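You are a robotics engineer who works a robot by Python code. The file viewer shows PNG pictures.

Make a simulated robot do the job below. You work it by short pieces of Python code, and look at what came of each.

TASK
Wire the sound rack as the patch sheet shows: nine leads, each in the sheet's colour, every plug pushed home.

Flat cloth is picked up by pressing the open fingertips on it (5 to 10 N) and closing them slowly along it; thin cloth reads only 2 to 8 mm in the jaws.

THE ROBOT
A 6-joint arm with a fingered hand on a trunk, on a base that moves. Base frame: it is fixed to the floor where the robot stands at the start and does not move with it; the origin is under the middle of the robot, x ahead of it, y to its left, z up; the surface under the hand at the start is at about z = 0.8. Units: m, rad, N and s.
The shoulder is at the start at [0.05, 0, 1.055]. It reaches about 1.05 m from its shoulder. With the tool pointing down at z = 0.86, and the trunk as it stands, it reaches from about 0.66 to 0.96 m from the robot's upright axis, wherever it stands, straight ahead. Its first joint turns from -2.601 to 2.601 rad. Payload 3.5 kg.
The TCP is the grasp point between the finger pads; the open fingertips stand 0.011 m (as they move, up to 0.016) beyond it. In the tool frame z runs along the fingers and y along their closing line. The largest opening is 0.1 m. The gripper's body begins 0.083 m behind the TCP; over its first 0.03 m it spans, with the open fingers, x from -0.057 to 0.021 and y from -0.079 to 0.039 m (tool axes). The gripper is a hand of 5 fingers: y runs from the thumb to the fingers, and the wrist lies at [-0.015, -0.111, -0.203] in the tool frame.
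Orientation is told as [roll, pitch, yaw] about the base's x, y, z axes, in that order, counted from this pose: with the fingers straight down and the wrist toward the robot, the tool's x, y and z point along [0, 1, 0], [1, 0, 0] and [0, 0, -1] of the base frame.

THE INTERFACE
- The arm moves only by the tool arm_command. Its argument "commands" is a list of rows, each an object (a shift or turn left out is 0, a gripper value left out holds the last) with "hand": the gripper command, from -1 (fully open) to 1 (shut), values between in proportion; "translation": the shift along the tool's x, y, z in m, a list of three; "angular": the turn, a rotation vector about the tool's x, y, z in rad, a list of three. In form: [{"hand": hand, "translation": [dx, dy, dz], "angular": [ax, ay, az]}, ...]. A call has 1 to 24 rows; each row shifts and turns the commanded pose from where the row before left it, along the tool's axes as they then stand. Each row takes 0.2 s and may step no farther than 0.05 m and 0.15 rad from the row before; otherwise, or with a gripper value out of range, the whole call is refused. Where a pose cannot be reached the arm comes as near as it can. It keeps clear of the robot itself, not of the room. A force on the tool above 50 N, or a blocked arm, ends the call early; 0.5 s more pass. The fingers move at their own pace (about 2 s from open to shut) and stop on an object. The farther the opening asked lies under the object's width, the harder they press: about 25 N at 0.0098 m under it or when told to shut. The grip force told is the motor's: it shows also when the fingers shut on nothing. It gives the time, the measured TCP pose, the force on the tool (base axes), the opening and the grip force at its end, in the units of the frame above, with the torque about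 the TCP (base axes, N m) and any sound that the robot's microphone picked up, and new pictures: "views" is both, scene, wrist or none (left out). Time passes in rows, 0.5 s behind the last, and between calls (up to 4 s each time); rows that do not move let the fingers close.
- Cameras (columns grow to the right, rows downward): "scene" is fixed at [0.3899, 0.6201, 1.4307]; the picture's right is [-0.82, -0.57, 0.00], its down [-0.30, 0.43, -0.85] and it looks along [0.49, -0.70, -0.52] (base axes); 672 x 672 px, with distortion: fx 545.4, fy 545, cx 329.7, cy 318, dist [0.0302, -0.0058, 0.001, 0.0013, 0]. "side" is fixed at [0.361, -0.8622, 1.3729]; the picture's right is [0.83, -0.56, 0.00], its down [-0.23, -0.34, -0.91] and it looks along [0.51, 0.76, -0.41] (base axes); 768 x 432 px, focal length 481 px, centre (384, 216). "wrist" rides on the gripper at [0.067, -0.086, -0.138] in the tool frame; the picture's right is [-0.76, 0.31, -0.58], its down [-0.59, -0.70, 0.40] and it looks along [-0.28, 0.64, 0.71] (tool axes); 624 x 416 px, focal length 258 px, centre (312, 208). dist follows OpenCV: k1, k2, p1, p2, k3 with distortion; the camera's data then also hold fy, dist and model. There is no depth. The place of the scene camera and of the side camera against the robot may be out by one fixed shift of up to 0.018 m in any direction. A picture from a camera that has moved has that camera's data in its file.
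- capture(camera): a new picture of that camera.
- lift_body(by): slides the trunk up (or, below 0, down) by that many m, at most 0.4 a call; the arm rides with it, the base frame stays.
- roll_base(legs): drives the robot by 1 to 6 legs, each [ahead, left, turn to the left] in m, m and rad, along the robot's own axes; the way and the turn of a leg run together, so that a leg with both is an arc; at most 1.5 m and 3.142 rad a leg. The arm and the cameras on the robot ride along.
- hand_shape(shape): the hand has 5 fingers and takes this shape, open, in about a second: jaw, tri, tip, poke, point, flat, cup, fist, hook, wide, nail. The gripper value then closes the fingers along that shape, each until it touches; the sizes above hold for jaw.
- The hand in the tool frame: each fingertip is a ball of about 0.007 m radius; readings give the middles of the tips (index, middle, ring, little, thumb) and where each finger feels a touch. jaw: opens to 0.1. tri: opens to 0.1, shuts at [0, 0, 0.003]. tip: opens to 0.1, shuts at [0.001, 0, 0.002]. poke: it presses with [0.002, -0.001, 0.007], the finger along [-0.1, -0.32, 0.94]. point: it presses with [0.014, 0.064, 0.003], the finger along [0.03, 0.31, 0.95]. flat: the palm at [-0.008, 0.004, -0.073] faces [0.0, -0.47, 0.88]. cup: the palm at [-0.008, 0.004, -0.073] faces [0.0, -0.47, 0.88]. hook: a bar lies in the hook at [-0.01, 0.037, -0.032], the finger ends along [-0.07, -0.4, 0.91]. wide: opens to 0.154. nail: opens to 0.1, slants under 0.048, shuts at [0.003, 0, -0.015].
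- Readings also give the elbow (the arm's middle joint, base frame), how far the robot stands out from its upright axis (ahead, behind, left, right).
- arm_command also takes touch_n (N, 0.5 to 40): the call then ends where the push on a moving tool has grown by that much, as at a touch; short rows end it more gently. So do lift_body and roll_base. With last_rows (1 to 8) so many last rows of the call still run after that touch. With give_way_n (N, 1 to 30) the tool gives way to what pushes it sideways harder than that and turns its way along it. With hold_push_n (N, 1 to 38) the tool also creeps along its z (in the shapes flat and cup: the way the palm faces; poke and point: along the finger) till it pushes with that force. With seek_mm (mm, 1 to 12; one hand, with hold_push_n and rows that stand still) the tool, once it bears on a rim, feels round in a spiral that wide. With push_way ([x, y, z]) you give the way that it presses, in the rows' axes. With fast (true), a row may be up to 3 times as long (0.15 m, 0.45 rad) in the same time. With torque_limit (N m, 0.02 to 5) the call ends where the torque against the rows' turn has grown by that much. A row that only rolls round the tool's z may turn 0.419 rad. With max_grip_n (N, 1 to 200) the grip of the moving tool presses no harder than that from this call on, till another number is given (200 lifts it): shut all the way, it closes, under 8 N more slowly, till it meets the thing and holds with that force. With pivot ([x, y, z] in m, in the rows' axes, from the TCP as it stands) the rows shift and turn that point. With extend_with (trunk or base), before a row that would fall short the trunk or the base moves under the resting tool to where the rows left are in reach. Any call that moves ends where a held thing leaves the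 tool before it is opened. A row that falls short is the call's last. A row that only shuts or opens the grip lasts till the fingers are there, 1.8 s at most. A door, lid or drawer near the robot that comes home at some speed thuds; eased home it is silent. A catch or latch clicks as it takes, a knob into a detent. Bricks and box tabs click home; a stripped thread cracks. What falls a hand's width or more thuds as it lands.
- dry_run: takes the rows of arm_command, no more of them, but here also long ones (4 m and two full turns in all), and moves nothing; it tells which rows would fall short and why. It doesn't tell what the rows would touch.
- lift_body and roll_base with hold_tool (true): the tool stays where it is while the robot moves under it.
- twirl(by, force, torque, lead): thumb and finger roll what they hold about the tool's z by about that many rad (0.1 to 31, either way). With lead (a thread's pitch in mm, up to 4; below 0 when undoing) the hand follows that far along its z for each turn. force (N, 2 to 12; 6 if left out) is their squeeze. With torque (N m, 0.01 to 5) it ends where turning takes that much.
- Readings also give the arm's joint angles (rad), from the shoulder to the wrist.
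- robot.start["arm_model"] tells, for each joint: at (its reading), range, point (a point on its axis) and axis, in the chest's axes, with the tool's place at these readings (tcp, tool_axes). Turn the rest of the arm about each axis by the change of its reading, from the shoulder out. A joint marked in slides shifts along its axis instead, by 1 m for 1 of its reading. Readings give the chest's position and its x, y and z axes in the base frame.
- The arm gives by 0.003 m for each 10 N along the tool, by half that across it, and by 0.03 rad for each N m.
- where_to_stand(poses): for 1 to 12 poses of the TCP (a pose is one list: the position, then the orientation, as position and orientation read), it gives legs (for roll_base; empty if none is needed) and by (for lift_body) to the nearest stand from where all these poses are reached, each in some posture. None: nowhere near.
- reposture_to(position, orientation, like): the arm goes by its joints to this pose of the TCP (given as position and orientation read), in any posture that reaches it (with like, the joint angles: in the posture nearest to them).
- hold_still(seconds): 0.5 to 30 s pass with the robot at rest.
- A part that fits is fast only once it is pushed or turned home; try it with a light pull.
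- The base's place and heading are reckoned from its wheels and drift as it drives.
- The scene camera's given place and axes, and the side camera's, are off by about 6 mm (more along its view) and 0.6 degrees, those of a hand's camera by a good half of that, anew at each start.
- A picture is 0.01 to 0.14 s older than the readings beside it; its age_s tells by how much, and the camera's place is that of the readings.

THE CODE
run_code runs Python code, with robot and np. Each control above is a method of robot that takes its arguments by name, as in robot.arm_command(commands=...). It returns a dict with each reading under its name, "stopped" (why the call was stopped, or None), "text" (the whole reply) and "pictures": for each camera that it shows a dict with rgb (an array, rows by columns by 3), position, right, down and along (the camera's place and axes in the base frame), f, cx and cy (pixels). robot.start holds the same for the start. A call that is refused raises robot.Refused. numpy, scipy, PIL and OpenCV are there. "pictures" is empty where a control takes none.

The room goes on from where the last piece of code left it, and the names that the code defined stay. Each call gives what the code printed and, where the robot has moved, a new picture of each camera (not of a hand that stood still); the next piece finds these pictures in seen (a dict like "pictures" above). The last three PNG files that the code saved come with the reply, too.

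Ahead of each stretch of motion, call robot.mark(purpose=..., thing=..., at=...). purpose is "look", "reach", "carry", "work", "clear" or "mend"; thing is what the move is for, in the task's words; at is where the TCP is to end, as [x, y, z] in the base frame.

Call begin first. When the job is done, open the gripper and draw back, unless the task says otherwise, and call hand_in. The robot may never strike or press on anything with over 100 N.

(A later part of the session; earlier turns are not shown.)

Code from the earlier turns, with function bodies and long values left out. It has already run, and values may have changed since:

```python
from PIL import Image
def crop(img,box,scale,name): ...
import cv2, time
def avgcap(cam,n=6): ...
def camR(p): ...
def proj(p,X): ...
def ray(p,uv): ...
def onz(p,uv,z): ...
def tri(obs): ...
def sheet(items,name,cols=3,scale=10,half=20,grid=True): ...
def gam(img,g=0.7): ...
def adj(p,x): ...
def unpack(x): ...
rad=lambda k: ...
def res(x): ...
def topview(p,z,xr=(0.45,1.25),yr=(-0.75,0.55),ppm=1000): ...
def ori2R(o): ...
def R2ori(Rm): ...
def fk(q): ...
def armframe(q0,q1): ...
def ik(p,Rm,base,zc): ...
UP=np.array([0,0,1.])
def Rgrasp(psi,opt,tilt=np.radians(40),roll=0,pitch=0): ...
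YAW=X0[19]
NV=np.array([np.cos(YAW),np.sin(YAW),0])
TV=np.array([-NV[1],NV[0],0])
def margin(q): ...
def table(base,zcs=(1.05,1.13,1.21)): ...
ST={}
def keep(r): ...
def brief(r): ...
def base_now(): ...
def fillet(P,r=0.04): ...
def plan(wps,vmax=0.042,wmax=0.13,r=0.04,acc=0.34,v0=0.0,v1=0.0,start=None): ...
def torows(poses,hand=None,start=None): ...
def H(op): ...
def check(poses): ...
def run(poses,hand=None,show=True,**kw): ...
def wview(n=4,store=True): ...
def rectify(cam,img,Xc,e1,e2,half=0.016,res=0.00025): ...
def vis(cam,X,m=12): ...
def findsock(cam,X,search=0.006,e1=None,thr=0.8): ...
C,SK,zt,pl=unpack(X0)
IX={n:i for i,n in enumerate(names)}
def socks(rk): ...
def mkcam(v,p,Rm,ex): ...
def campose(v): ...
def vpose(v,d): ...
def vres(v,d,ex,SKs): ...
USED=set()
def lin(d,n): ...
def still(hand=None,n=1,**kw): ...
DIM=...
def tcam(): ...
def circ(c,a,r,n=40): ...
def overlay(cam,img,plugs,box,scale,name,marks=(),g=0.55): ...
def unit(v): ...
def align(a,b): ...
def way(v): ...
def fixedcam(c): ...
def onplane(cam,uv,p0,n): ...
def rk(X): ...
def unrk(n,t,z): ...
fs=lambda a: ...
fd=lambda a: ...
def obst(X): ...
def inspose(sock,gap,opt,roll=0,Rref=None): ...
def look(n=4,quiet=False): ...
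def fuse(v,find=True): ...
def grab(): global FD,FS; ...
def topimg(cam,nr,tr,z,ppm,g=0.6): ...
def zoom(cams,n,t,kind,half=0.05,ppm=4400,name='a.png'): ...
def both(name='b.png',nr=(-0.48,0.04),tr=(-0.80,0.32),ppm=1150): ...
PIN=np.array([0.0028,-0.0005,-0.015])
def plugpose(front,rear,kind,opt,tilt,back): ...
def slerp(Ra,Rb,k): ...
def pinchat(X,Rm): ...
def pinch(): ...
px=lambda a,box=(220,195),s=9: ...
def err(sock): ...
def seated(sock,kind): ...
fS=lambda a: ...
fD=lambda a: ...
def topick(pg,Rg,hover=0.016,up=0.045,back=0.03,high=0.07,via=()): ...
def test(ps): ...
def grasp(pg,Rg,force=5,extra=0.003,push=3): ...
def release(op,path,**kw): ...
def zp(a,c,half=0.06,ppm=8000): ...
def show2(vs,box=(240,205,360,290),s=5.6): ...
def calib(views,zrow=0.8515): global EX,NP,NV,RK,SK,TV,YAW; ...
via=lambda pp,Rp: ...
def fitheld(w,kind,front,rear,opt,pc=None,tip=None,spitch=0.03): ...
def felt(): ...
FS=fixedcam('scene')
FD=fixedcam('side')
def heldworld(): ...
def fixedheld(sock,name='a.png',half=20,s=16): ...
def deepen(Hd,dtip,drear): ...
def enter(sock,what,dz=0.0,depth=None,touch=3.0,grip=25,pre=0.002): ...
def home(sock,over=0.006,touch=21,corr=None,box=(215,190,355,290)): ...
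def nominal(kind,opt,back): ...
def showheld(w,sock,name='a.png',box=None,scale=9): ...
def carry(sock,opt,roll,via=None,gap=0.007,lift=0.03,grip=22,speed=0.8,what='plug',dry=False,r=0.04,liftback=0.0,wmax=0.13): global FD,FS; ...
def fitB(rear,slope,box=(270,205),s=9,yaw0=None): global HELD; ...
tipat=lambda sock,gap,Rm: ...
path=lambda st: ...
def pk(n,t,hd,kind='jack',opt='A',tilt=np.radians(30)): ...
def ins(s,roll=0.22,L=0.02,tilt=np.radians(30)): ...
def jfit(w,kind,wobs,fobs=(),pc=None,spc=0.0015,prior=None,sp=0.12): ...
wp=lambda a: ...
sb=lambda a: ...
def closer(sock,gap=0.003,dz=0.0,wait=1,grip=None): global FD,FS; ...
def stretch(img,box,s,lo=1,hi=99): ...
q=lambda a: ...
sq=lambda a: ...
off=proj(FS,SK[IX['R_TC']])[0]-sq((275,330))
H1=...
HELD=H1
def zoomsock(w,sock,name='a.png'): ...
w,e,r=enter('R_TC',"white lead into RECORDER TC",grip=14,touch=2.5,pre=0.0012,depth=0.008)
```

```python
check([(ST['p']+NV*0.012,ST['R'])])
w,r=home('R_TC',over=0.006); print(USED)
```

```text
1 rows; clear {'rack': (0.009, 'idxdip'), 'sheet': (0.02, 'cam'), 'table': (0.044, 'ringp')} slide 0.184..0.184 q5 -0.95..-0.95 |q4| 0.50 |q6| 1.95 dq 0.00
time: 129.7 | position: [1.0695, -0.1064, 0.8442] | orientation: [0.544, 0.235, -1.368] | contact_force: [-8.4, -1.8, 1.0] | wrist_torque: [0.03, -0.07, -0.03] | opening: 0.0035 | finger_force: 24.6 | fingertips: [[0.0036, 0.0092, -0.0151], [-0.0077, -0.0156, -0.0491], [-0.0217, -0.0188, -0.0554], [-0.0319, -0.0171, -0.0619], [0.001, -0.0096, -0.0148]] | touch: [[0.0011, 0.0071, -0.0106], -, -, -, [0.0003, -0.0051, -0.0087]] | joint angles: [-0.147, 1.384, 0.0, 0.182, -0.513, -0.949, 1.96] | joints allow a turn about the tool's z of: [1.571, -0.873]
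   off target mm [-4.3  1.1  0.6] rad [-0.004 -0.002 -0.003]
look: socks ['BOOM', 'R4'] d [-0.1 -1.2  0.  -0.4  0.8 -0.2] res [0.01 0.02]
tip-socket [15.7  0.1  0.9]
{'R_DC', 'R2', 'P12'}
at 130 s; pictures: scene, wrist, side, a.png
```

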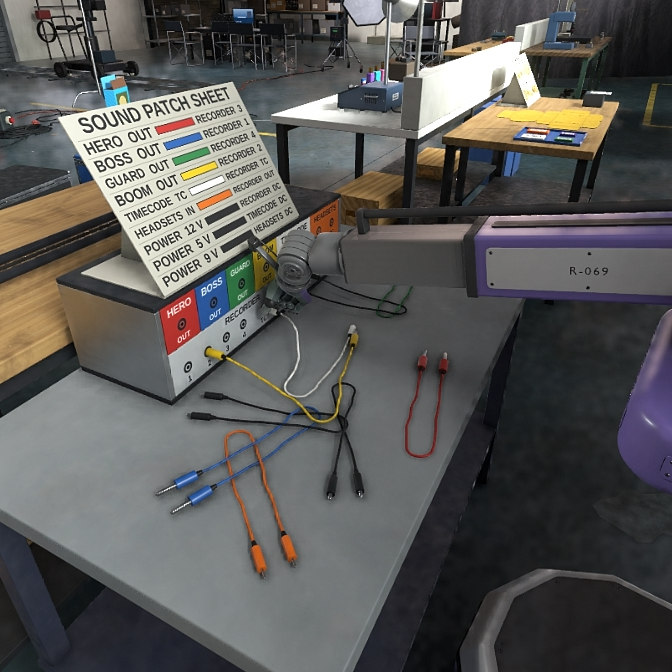

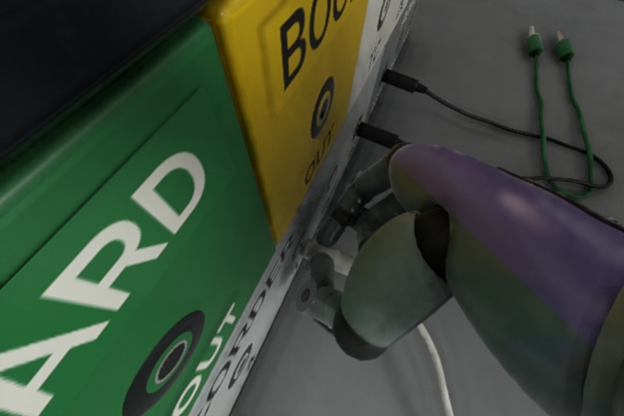

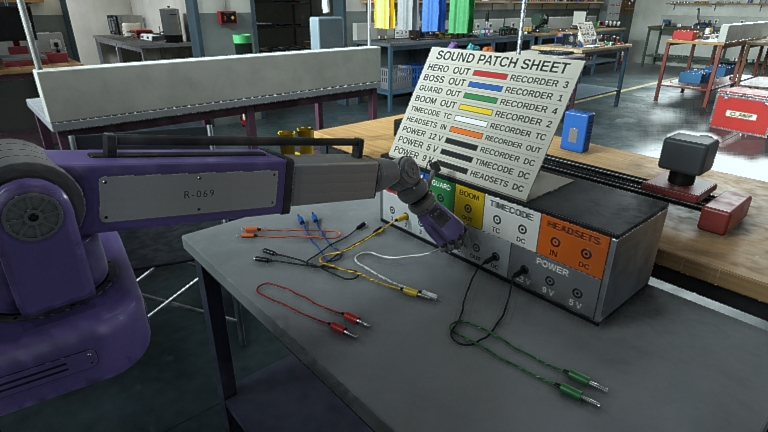

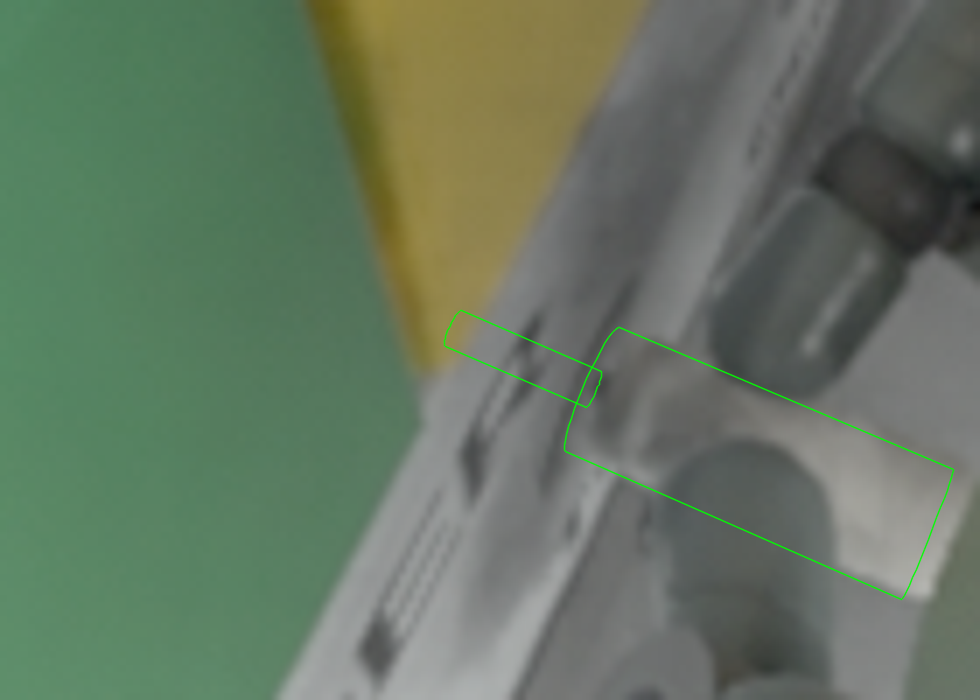

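```python
def more(sock,d=0.006,touch=14,grip=25):
    r=run(lin(NV*d,max(2,int(np.ceil(d/0.003)))),1.0,touch_n=touch,max_grip_n=grip)
    if 'snap' in r['text']: USED.add(sock)
    w=look(6); print('tip-socket',(err(sock)*1000).round(1))
    overlay(w['cam'],w['rgb'],[seated(sock,HELD['kind'])],(215,190,375,290),7,'a.png'); return w,r
w,r=more('R_TC',0.006); print(USED)
```

```text
time: 130.6 | position: [1.0723, -0.1069, 0.8442] | orientation: [0.543, 0.236, -1.37] | contact_force: [-17.7, -2.0, 0.0] | wrist_torque: [0.01, -0.13, -0.09] | opening: 0.0036 | finger_force: 24.8 | fingertips: [[0.0036, 0.0092, -0.0151], [-0.0077, -0.0156, -0.0491], [-0.0217, -0.0188, -0.0554], [-0.0319, -0.0171, -0.0619], [0.001, -0.0096, -0.0148]] | touch: [[0.0014, 0.0062, -0.0087], -, -, -, [-0.0008, -0.0053, -0.0084]] | joint angles: [-0.147, 1.384, 0.0, 0.185, -0.513, -0.953, 1.962] | joints allow a turn about the tool's z of: [1.571, -0.873] | heard: snap
   off target mm [-3.1 -0.1 -0. ] rad [ 0.001  0.    -0.002]
look: socks ['BOOM'] d [-0.1  0.2  0.7 -0.9  0.5 -0.2] res [0.02]
tip-socket [18.5  0.6  1.5]
{'R_DC', 'R2', 'R_TC', 'P12'}
at 131 s; pictures: scene, wrist, side, a.png
```

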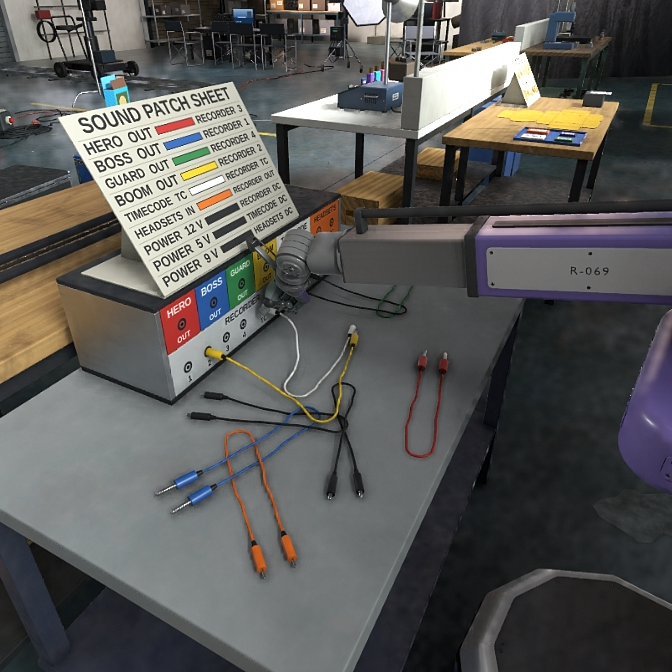

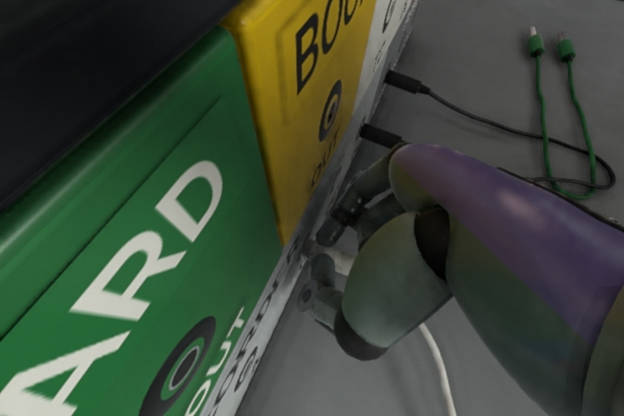

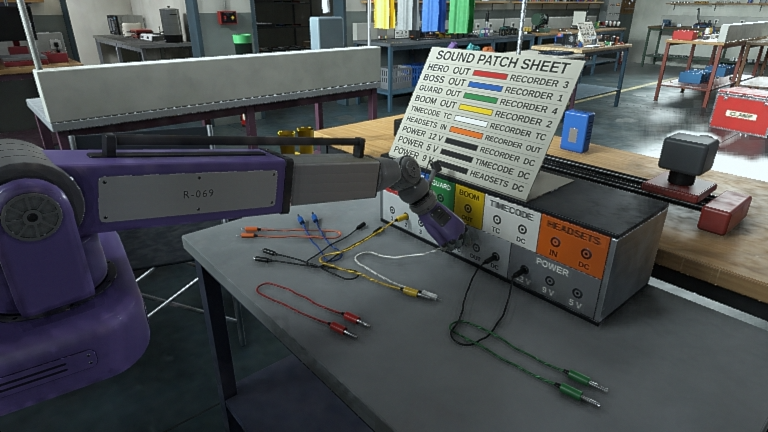

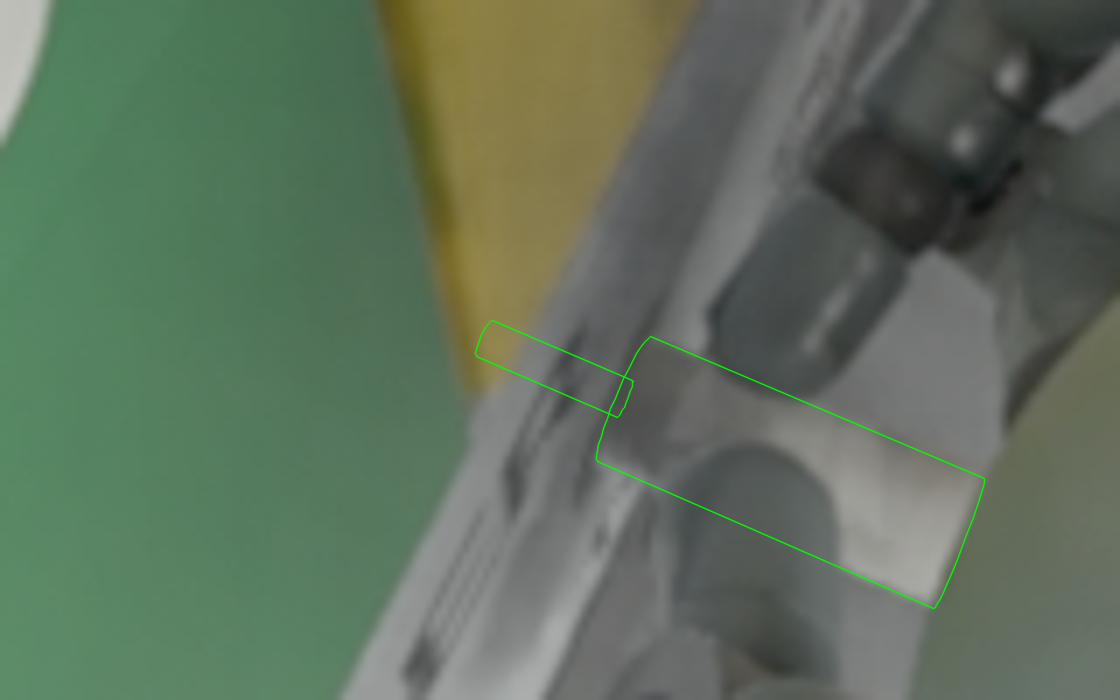

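```python
FS['rgb']=avgcap('scene',8)['rgb']; FD['rgb']=avgcap('side',8)['rgb']
c_=(-0.19,-0.29); zoom([FS,FD],*c_,'mini',0.07,5000); both()
```

```text
at 131 s; pictures: a.png, b.png
```

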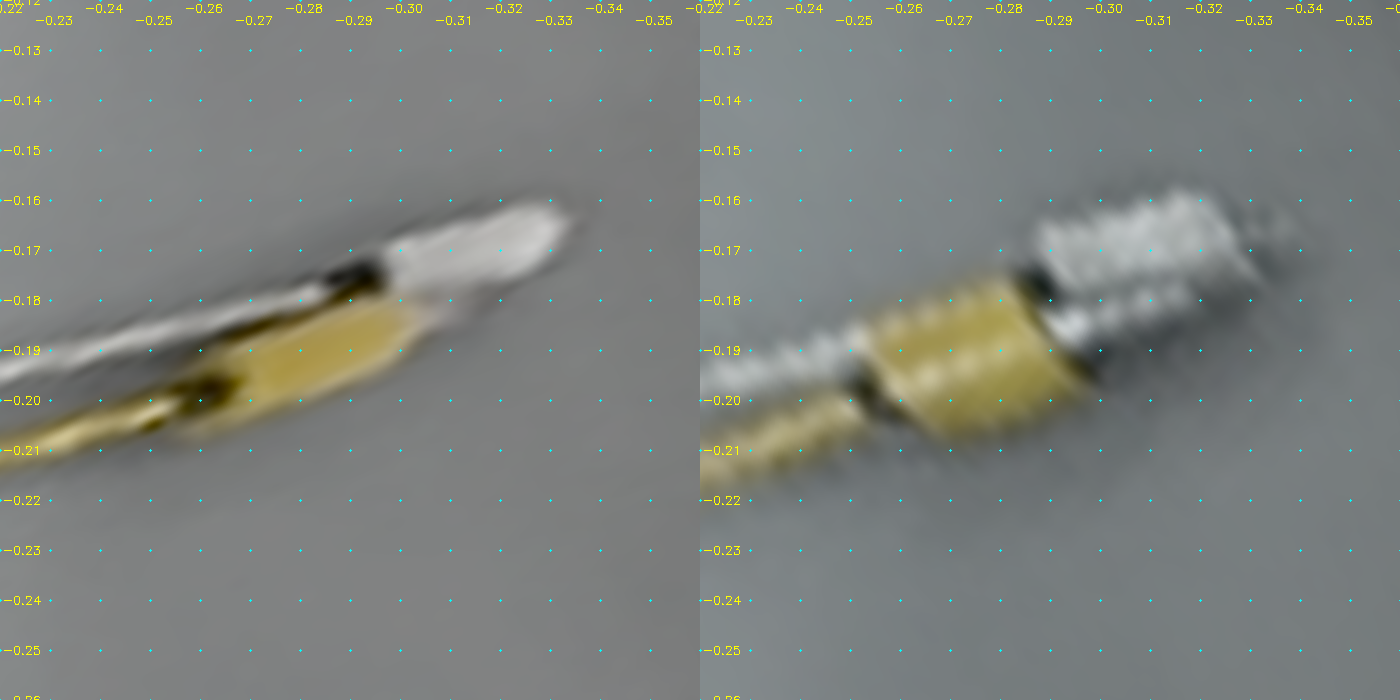

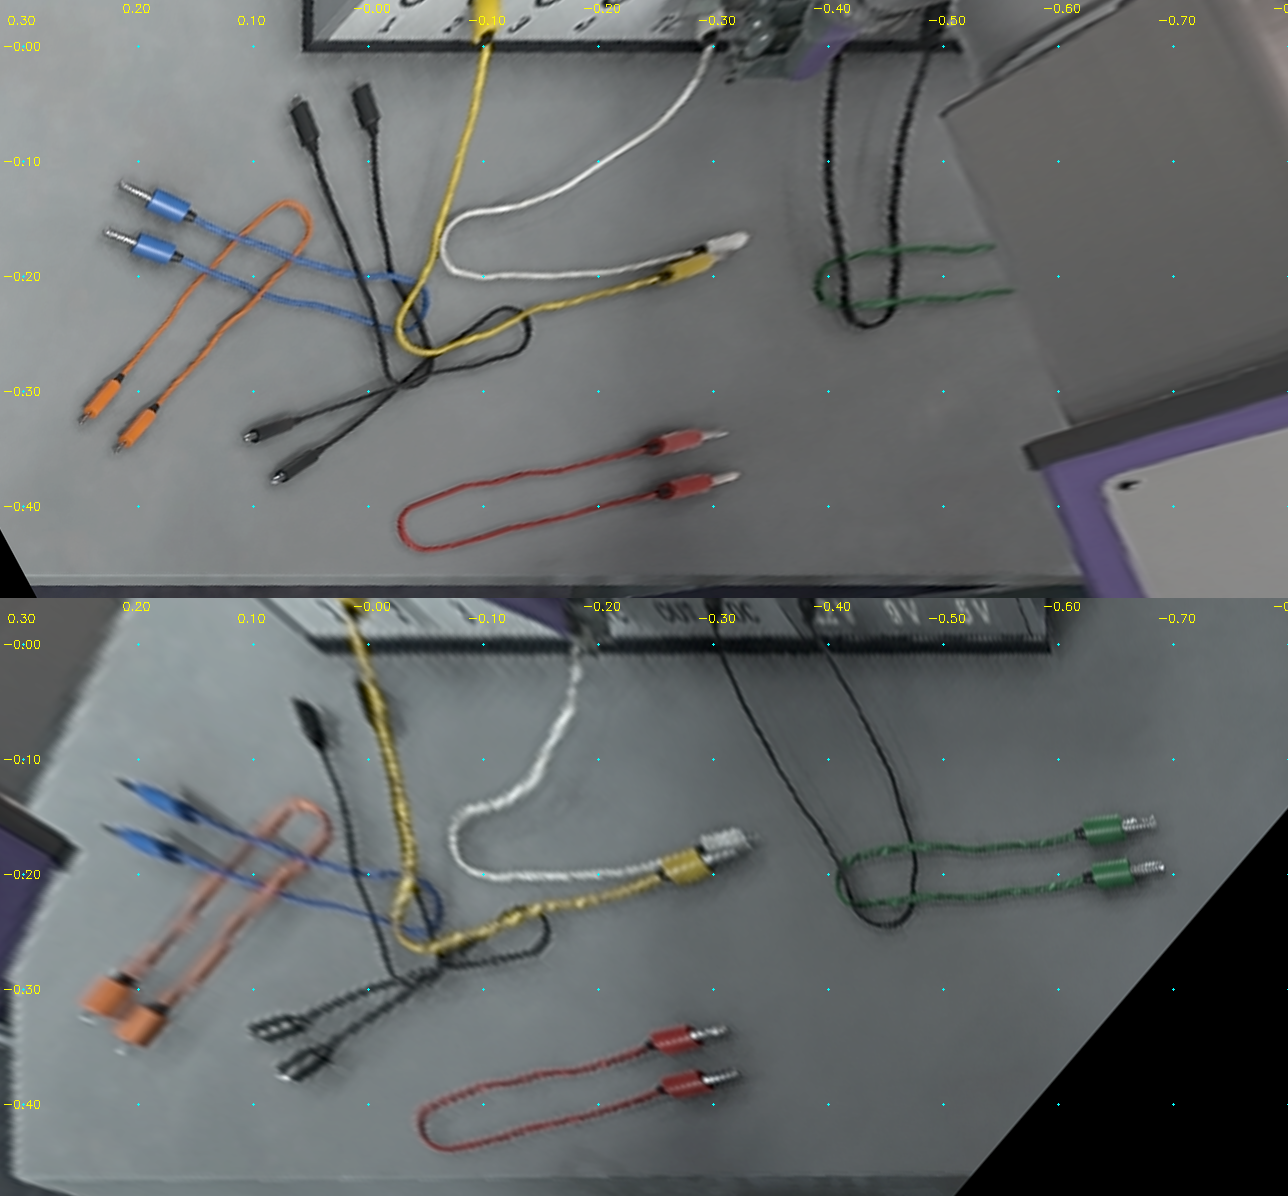

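```python
FS['rgb']=avgcap('scene',24)['rgb']
Image.fromarray(gam(FS['rgb'],0.8)).crop((200,385,380,495)).resize((1620,990),Image.LANCZOS).save('a.png')
c_=(-0.32,0.215); zoom([FS,FD],*c_,'mini',0.06,6000,name='b.png')
print([(j.get('range')) for j in robot.start['arm_model']['joints']] if isinstance(robot.start['arm_model'],dict) else robot.start['arm_model'])
```

```text
Traceback (most recent call last):
  File "code86", line 4, in <module>
    print([(j.get('range')) for j in robot.start['arm_model']['joints']] if isinstance(robot.start['arm_model'],dict) else robot.start['arm_model'])
                                     ~~~~~~~~~~~~~~~~~~~~~~~~^^^^^^^^^^
KeyError: 'joints'
at 131 s; pictures: a.png, b.png
```

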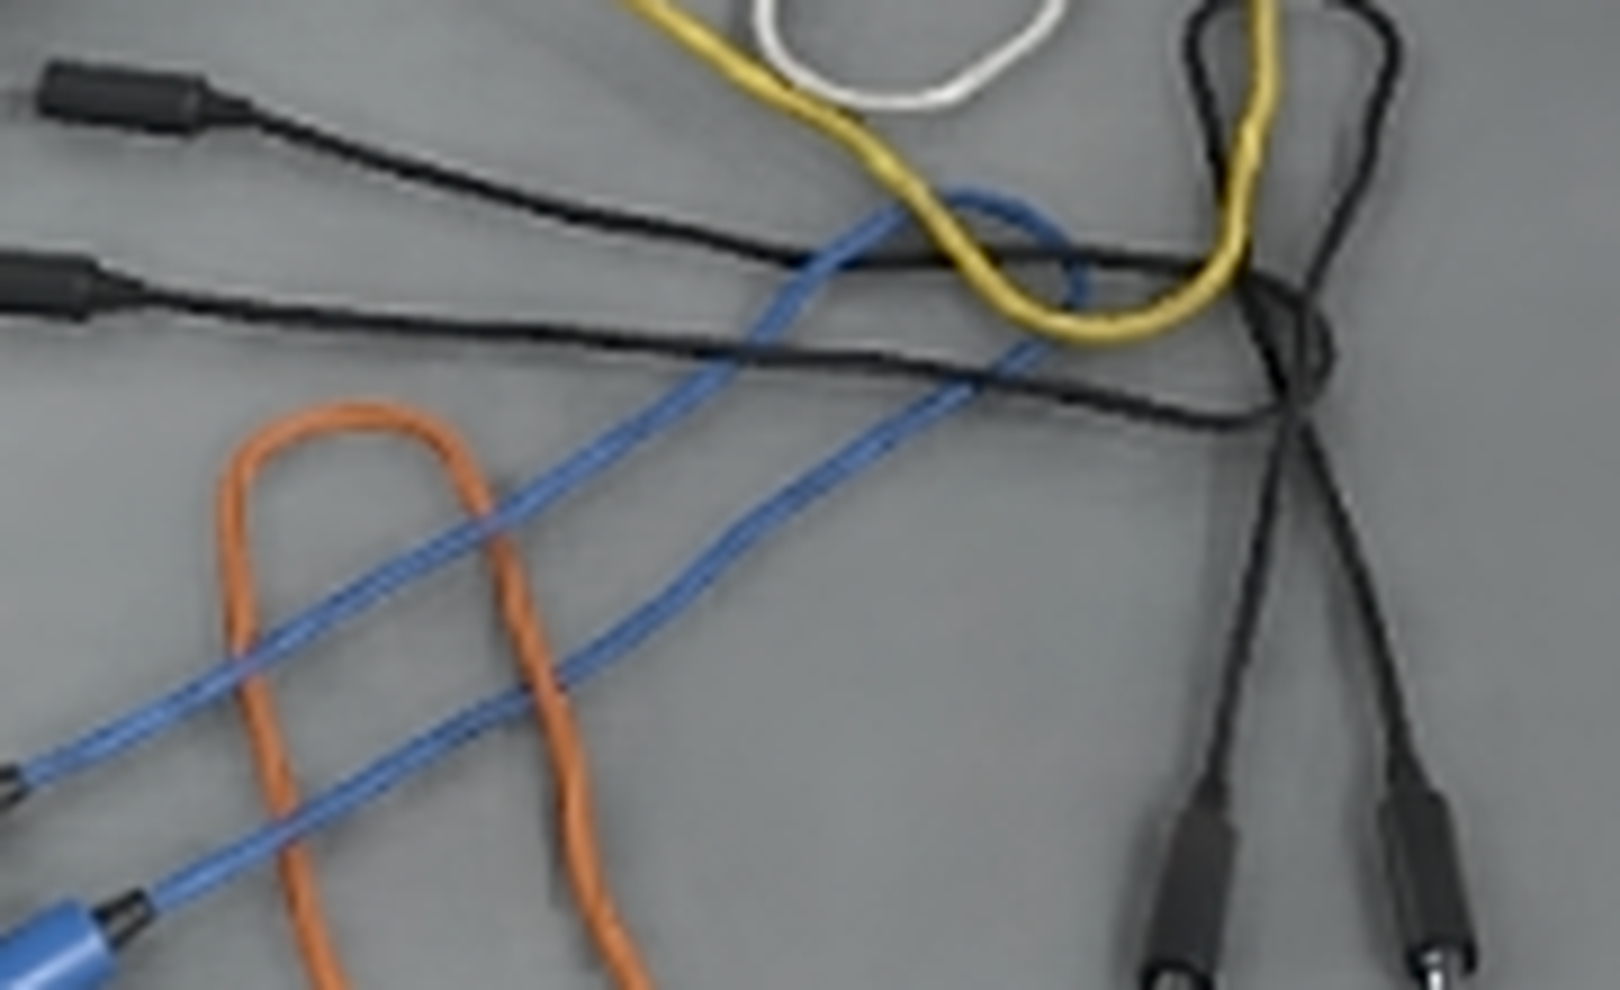

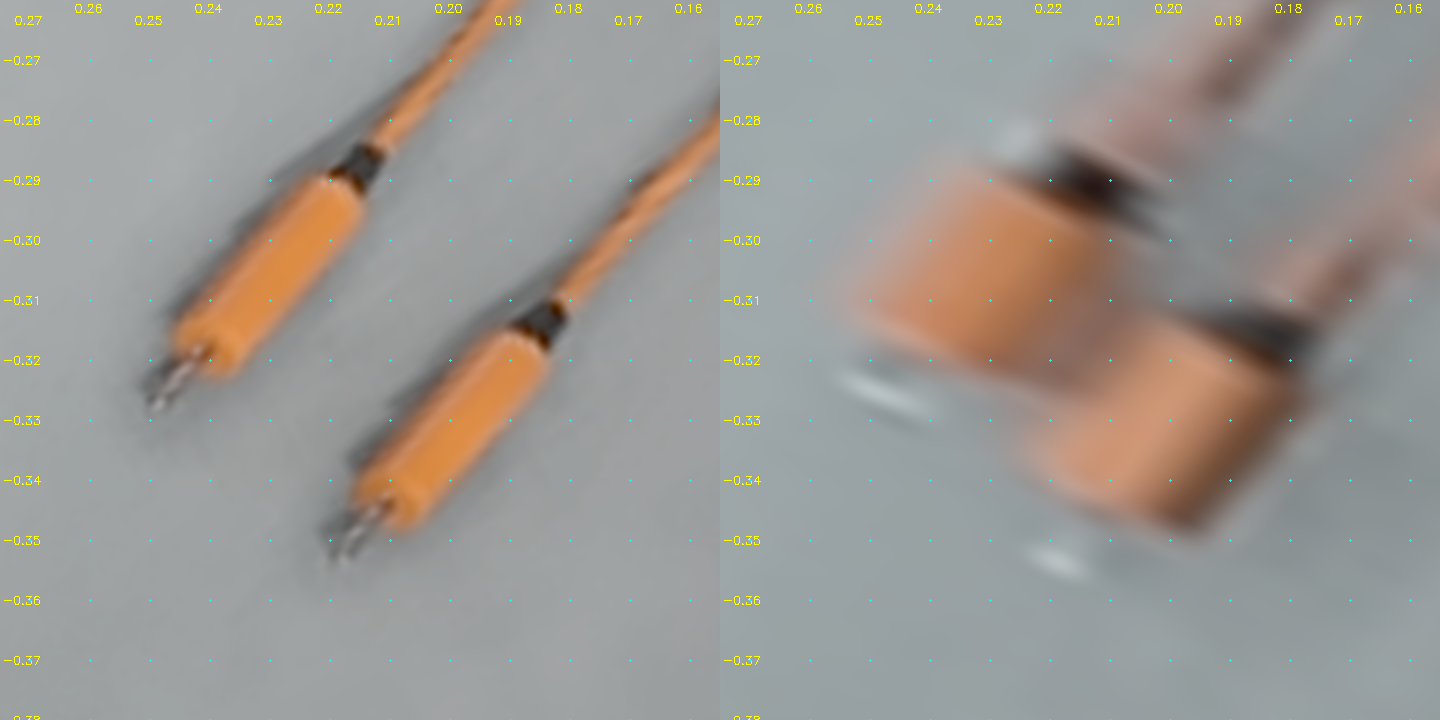

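```python
S0=dict(FS); S0['rgb']=np.array(robot.start['pictures']['scene']['rgb']); D0=dict(FD); 
print(robot.start['pictures'].keys())
ims=[topimg(S0,(-0.48,0.04),(-0.80,0.32),0.803,1150,0.75)]
if 'side' in robot.start['pictures']:
    D0['rgb']=np.array(robot.start['pictures']['side']['rgb']); ims.append(topimg(D0,(-0.48,0.04),(-0.80,0.32),0.803,1150,0.75))
Image.fromarray(np.vstack(ims)).save('a.png')
print(robot.start['arm_model'])
```

```text
dict_keys(['scene', 'wrist', 'side'])
{'at': [0.35203, 2.18445, 0.0, 0.24557, 0.20909, -1.56888, -0.28588], 'range': [[-2.56563, 2.56563], [0.66323, 2.40855], [0.0, 0.0], [0.0, 0.33161], [-2.86234, 2.86234], [-2.00713, 2.00713], [-3.00197, 3.00197]], 'point': [[0.0493, -0.0002, -0.1296], [0.0492, -0.0002, 0.0004], [0.3253, -0.1017, 0.2079], [0.529, -0.1767, 0.361], [0.529, -0.1767, 0.361], [0.6057, -0.2049, 0.4186], [0.6449, -0.2049, 0.3667]], 'axis': [[0.0008, 0.0002, -1.0], [-0.3449, -0.9386, -0.0004], [0.0, 0.0, 0.0], [0.7669, -0.2821, 0.5764], [0.7669, -0.2821, 0.5764], [-0.2251, -0.9594, -0.17], [0.6024, 0.0001, -0.7982]], 'slides': [False, False, False, True, False, False, False], 'tcp': [0.7171, -0.1898, 0.2158], 'tool_axes': [[0.0001, 1.0, 0.0002], [1.0, -0.0001, 0.0008], [0.0008, 0.0002, -1.0]]}
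at 131 s; pictures: a.png
```

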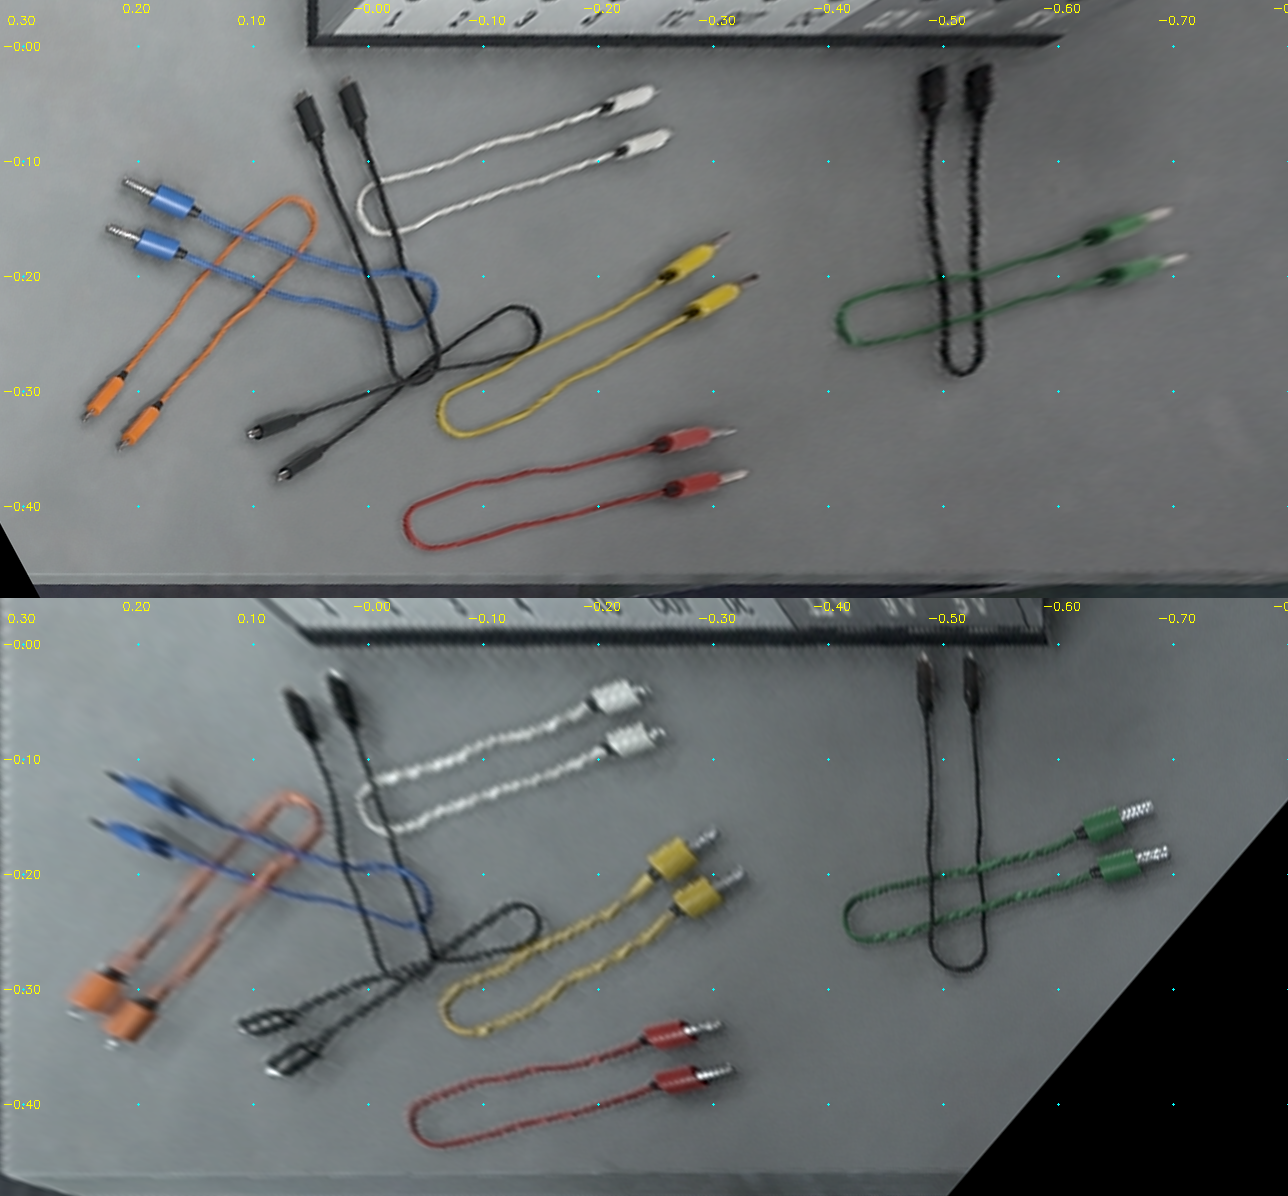

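```python
FD['rgb']=avgcap('side',12)['rgb']
Image.fromarray(np.hstack([topimg(c,(-0.27,-0.15),(-0.29,-0.13),0.803,5000) for c in (FS,FD)])).save('a.png')
Rh=Rgrasp(YAW+np.radians(11),'A',np.radians(10)); ph=unrk(-0.206,-0.203,0.808)-Rh@PIN
path=topick(ph,Rh,hover=0.016,up=0.03,back=0.05,high=0.05); test(path((ST['p'],ST['R'])))
check([(ph,Rh),(ph-0.11*NV,Rh)])
```

```text
10 rows; clear {'rack': (0.015, 'idxdip'), 'sheet': (0.027, 'cam'), 'table': (0.018, 'thumbip')} slide 0.054..0.179 q5 -1.23..-0.96 |q4| 0.70 |q6| 1.96 dq 0.07
every row is in reach
2 rows; clear {'rack': (0.163, 'cam'), 'sheet': (0.175, 'cam'), 'table': (0.002, 'thumbip')} slide -0.040..0.062 q5 -1.17..-1.14 |q4| 0.72 |q6| 1.94 dq 0.10
at 131 s; pictures: scene, wrist, side, a.png
```

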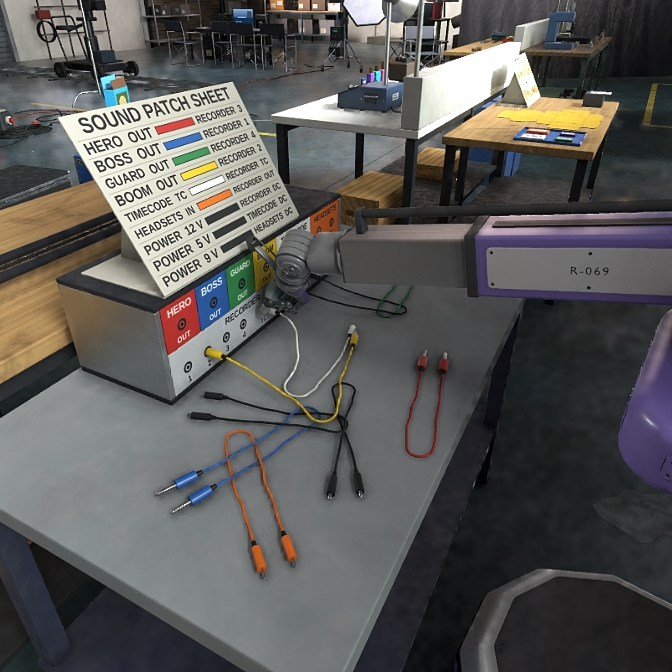

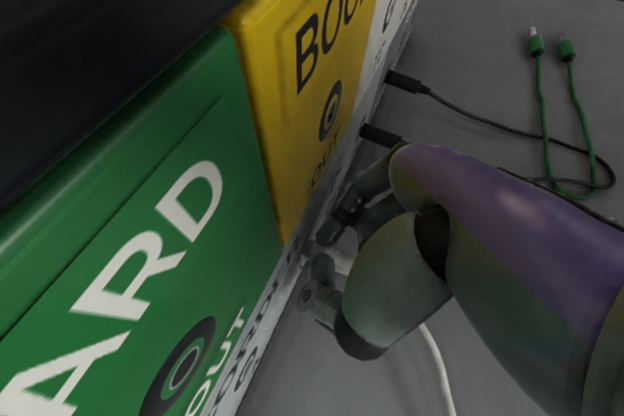

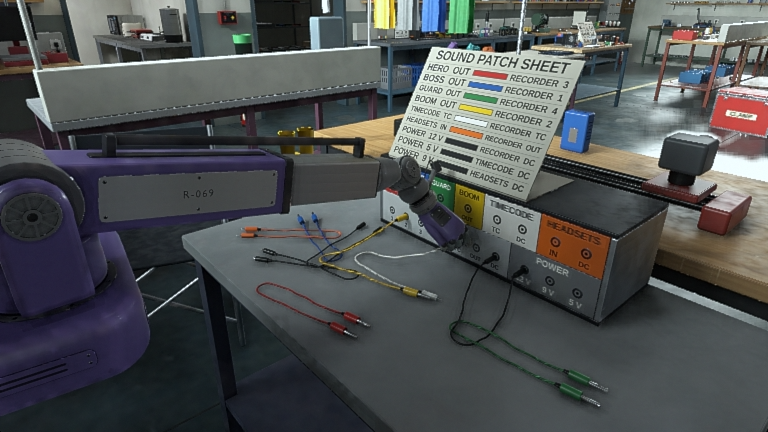

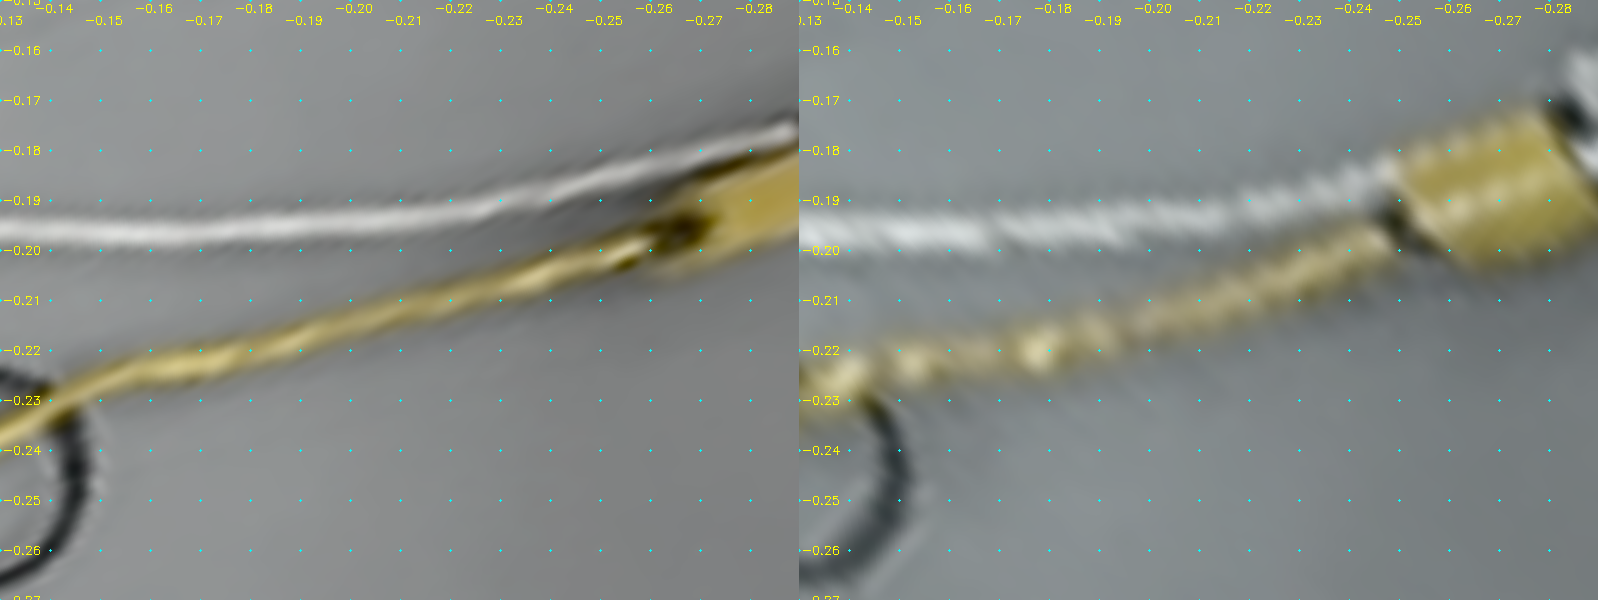

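```python
Rh=Rgrasp(YAW+np.radians(10),'A',np.radians(6)); ph=unrk(-0.204,-0.200,0.808)-Rh@PIN
Re=Rgrasp(YAW+np.radians(-10),'A',np.radians(-4)); pe=unrk(-0.312,-0.205,0.808)-Re@PIN
check([(ph,Rh),(pe,Re)])
robot.mark(purpose="reach",thing="yellow lead, to draw its free plug away from the white one",at=[float(x) for x in ph])
r=release(0.019,topick(ph,Rh,hover=0.016,up=0.03,back=0.05,high=0.05))
w=look(6); print(rk(pinch()))
tips=[rk(ST['p']+ST['R']@np.array(ST['fingertips'][i])) for i in (0,4)]; print(tips)
Image.fromarray(topimg(w['cam']|{'rgb':w['rgb']},(-0.27,-0.14),(-0.33,-0.13),0.803,6000)).save('a.png')
```

```text
2 rows; clear {'rack': (0.15, 'cam'), 'sheet': (0.163, 'cam'), 'table': (0.002, 'thumbip')} slide 0.041..0.077 q5 -1.58..-1.25 |q4| 0.69 |q6| 1.99 dq 0.33
10 rows; clear {'rack': (0.015, 'idxdip'), 'sheet': (0.028, 'cam'), 'table': (0.018, 'thumbip')} slide 0.070..0.178 q5 -1.31..-0.96 |q4| 0.68 |q6| 1.96 dq 0.08
time: 134.3 | position: [0.8718, -0.1029, 0.8082] | orientation: [0.107, 0.0, -1.276] | contact_force: [-0.1, 0.8, -0.3] | wrist_torque: [-0.01, 0.02, 0.04] | opening: 0.0193 | finger_force: 0.1 | fingertips: [[0.0024, 0.017, -0.0136], [-0.0083, -0.0116, -0.0339], [-0.0235, -0.0152, -0.0403], [-0.0342, -0.0163, -0.0496], [0.0038, -0.0165, -0.0153]] | joint angles: [-0.288, 1.302, 0.0, 0.068, -0.681, -1.264, 1.796] | joints allow a turn about the tool's z of: [1.571, -0.698]
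   off target mm [ 0.2 -3.  -0.6]
look: socks [] d [-0.4  0.2 -0.2  0.4 -0.7 -0.6] res []
[-0.2046 -0.2028  0.8233]
[array([-0.2018, -0.22  ,  0.8218]), array([-0.2064, -0.1868,  0.8237])]
at 134 s; pictures: scene, wrist, side, a.png
```

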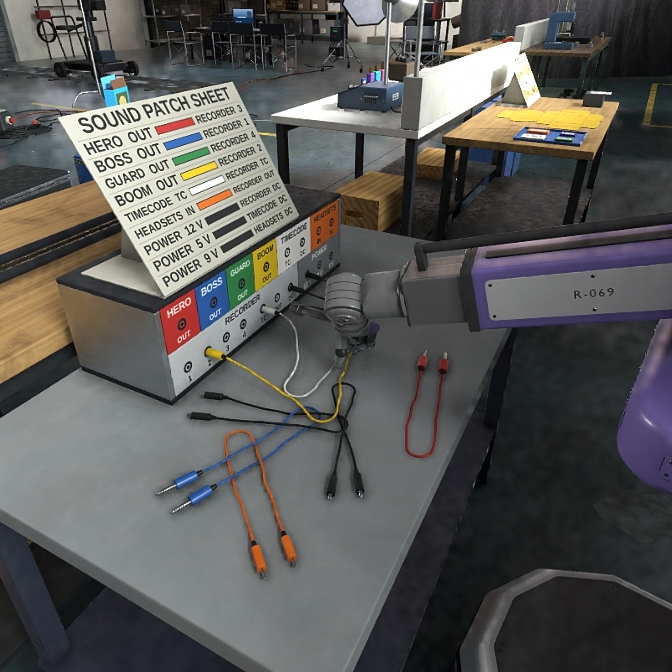

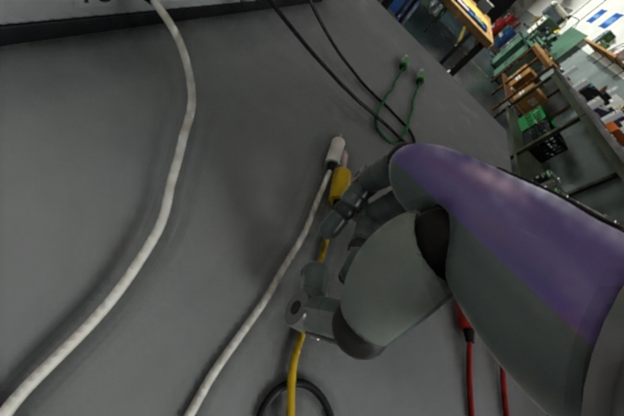

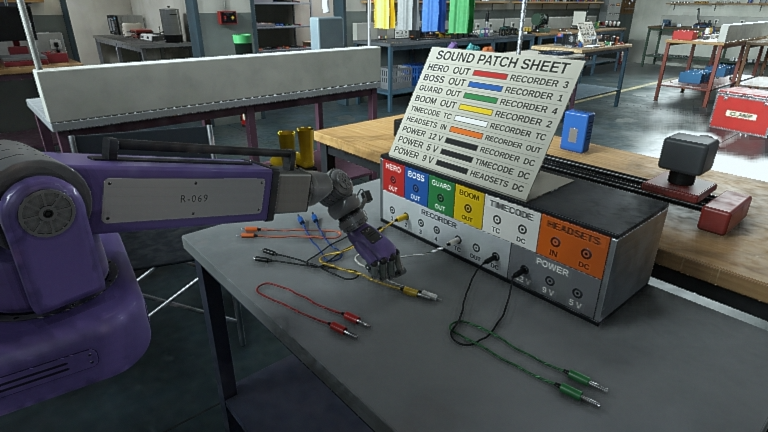

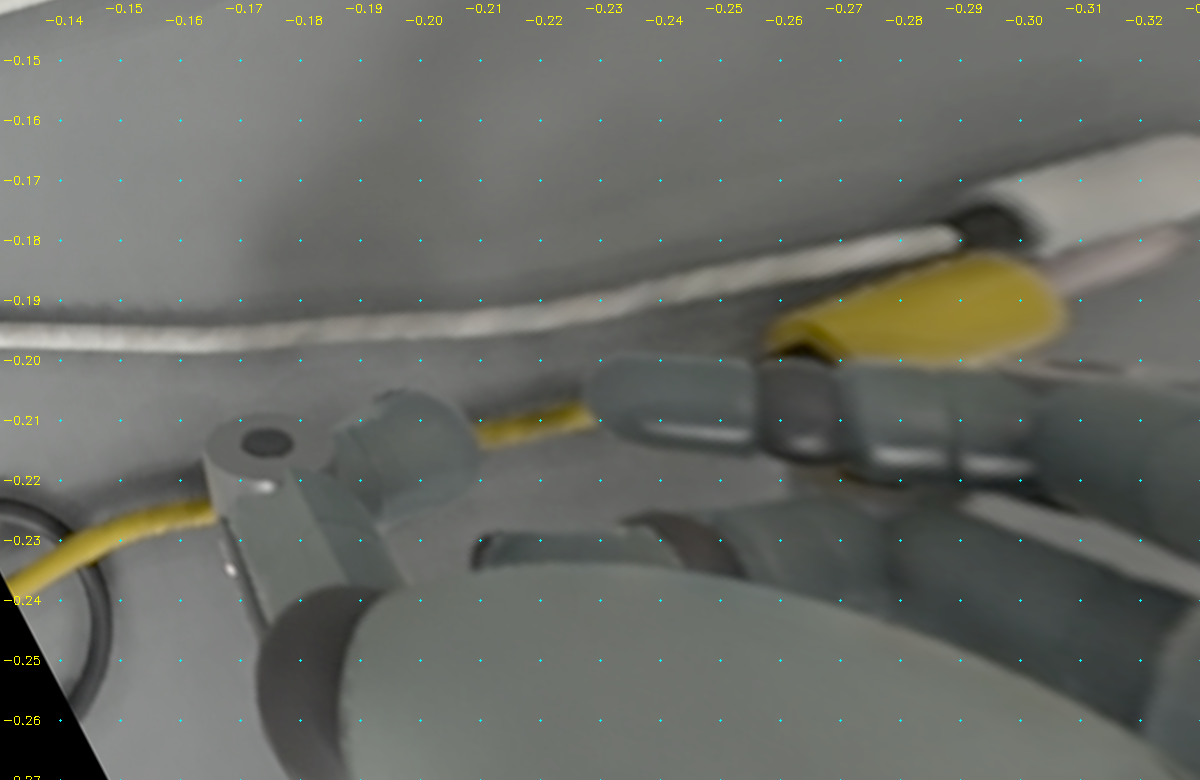

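```python
tgt=unrk(-0.2043,-0.198,0.805)-ST['R']@PIN; d=tgt-ST['p']
ps=[(ST['p']+np.r_[d[:2]*min(1,k*2),d[2]*k],ST['R']) for k in (0.25,0.5,0.75,1.0)]
r=run(ps,touch_n=2.0); w=look(2,True); P_=rk(pinch()); print(P_)
if P_[2]<0.8105:
    robot.mark(purpose="work",thing="yellow lead, drawn toward the table's front",at=[float(x) for x in pe])
    pe[2]=(unrk(0,0,P_[2])-Re@PIN)[2]
    ps=plan([(pe,Re,0.4)]); r=run(ps,hold_push_n=1.5,push_way=way(-UP))
    w=look(3,True); print(rk(pinch()))
grab(); both()
```

```text
time: 135.8 | position: [0.8719, -0.0964, 0.7936] | orientation: [0.107, 0.0, -1.276] | contact_force: [0.4, -0.3, 1.0] | wrist_torque: [0.0, -0.04, 0.01] | opening: 0.0193 | finger_force: 0.1 | fingertips: [[0.0024, 0.017, -0.0136], [-0.0083, -0.0116, -0.0339], [-0.0235, -0.0152, -0.0403], [-0.0342, -0.0163, -0.0496], [0.0038, -0.0165, -0.0153]] | touch: [[0.0067, 0.0162, -0.006], -, -, -, -] | joint angles: [-0.298, 1.279, 0.0, 0.075, -0.684, -1.251, 1.819] | joints allow a turn about the tool's z of: [1.571, -0.873] | stopped in row 4: the force on the tool changed by as much as was asked; the commanded pose now lies on the row's line, as far along as the tool got
   off target mm [0.8 1.5 3.8] rad [-0.     0.001  0.001]
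[-0.204  -0.1963  0.8089]
time: 138.0 | position: [0.7635, -0.1179, 0.7939] | orientation: [-0.065, 0.0, -1.621] | contact_force: [-0.2, 0.3, 2.0] | wrist_torque: [0.02, 0.02, -0.01] | opening: 0.0194 | finger_force: 0.2 | fingertips: [[0.0024, 0.017, -0.0136], [-0.0083, -0.0116, -0.0339], [-0.0235, -0.0152, -0.0403], [-0.0342, -0.0163, -0.0496], [0.0028, -0.0168, -0.0166]] | joint angles: [-0.307, 1.265, 0.0, 0.037, -0.578, -1.578, 1.991] | joints allow a turn about the tool's z of: [1.222, -0.175]
   off target mm [ 1.3 -0.7 -0.3] rad [-0.    -0.005  0.004]
[-0.3112 -0.2055  0.8093]
at 138 s; pictures: scene, wrist, side, b.png
```

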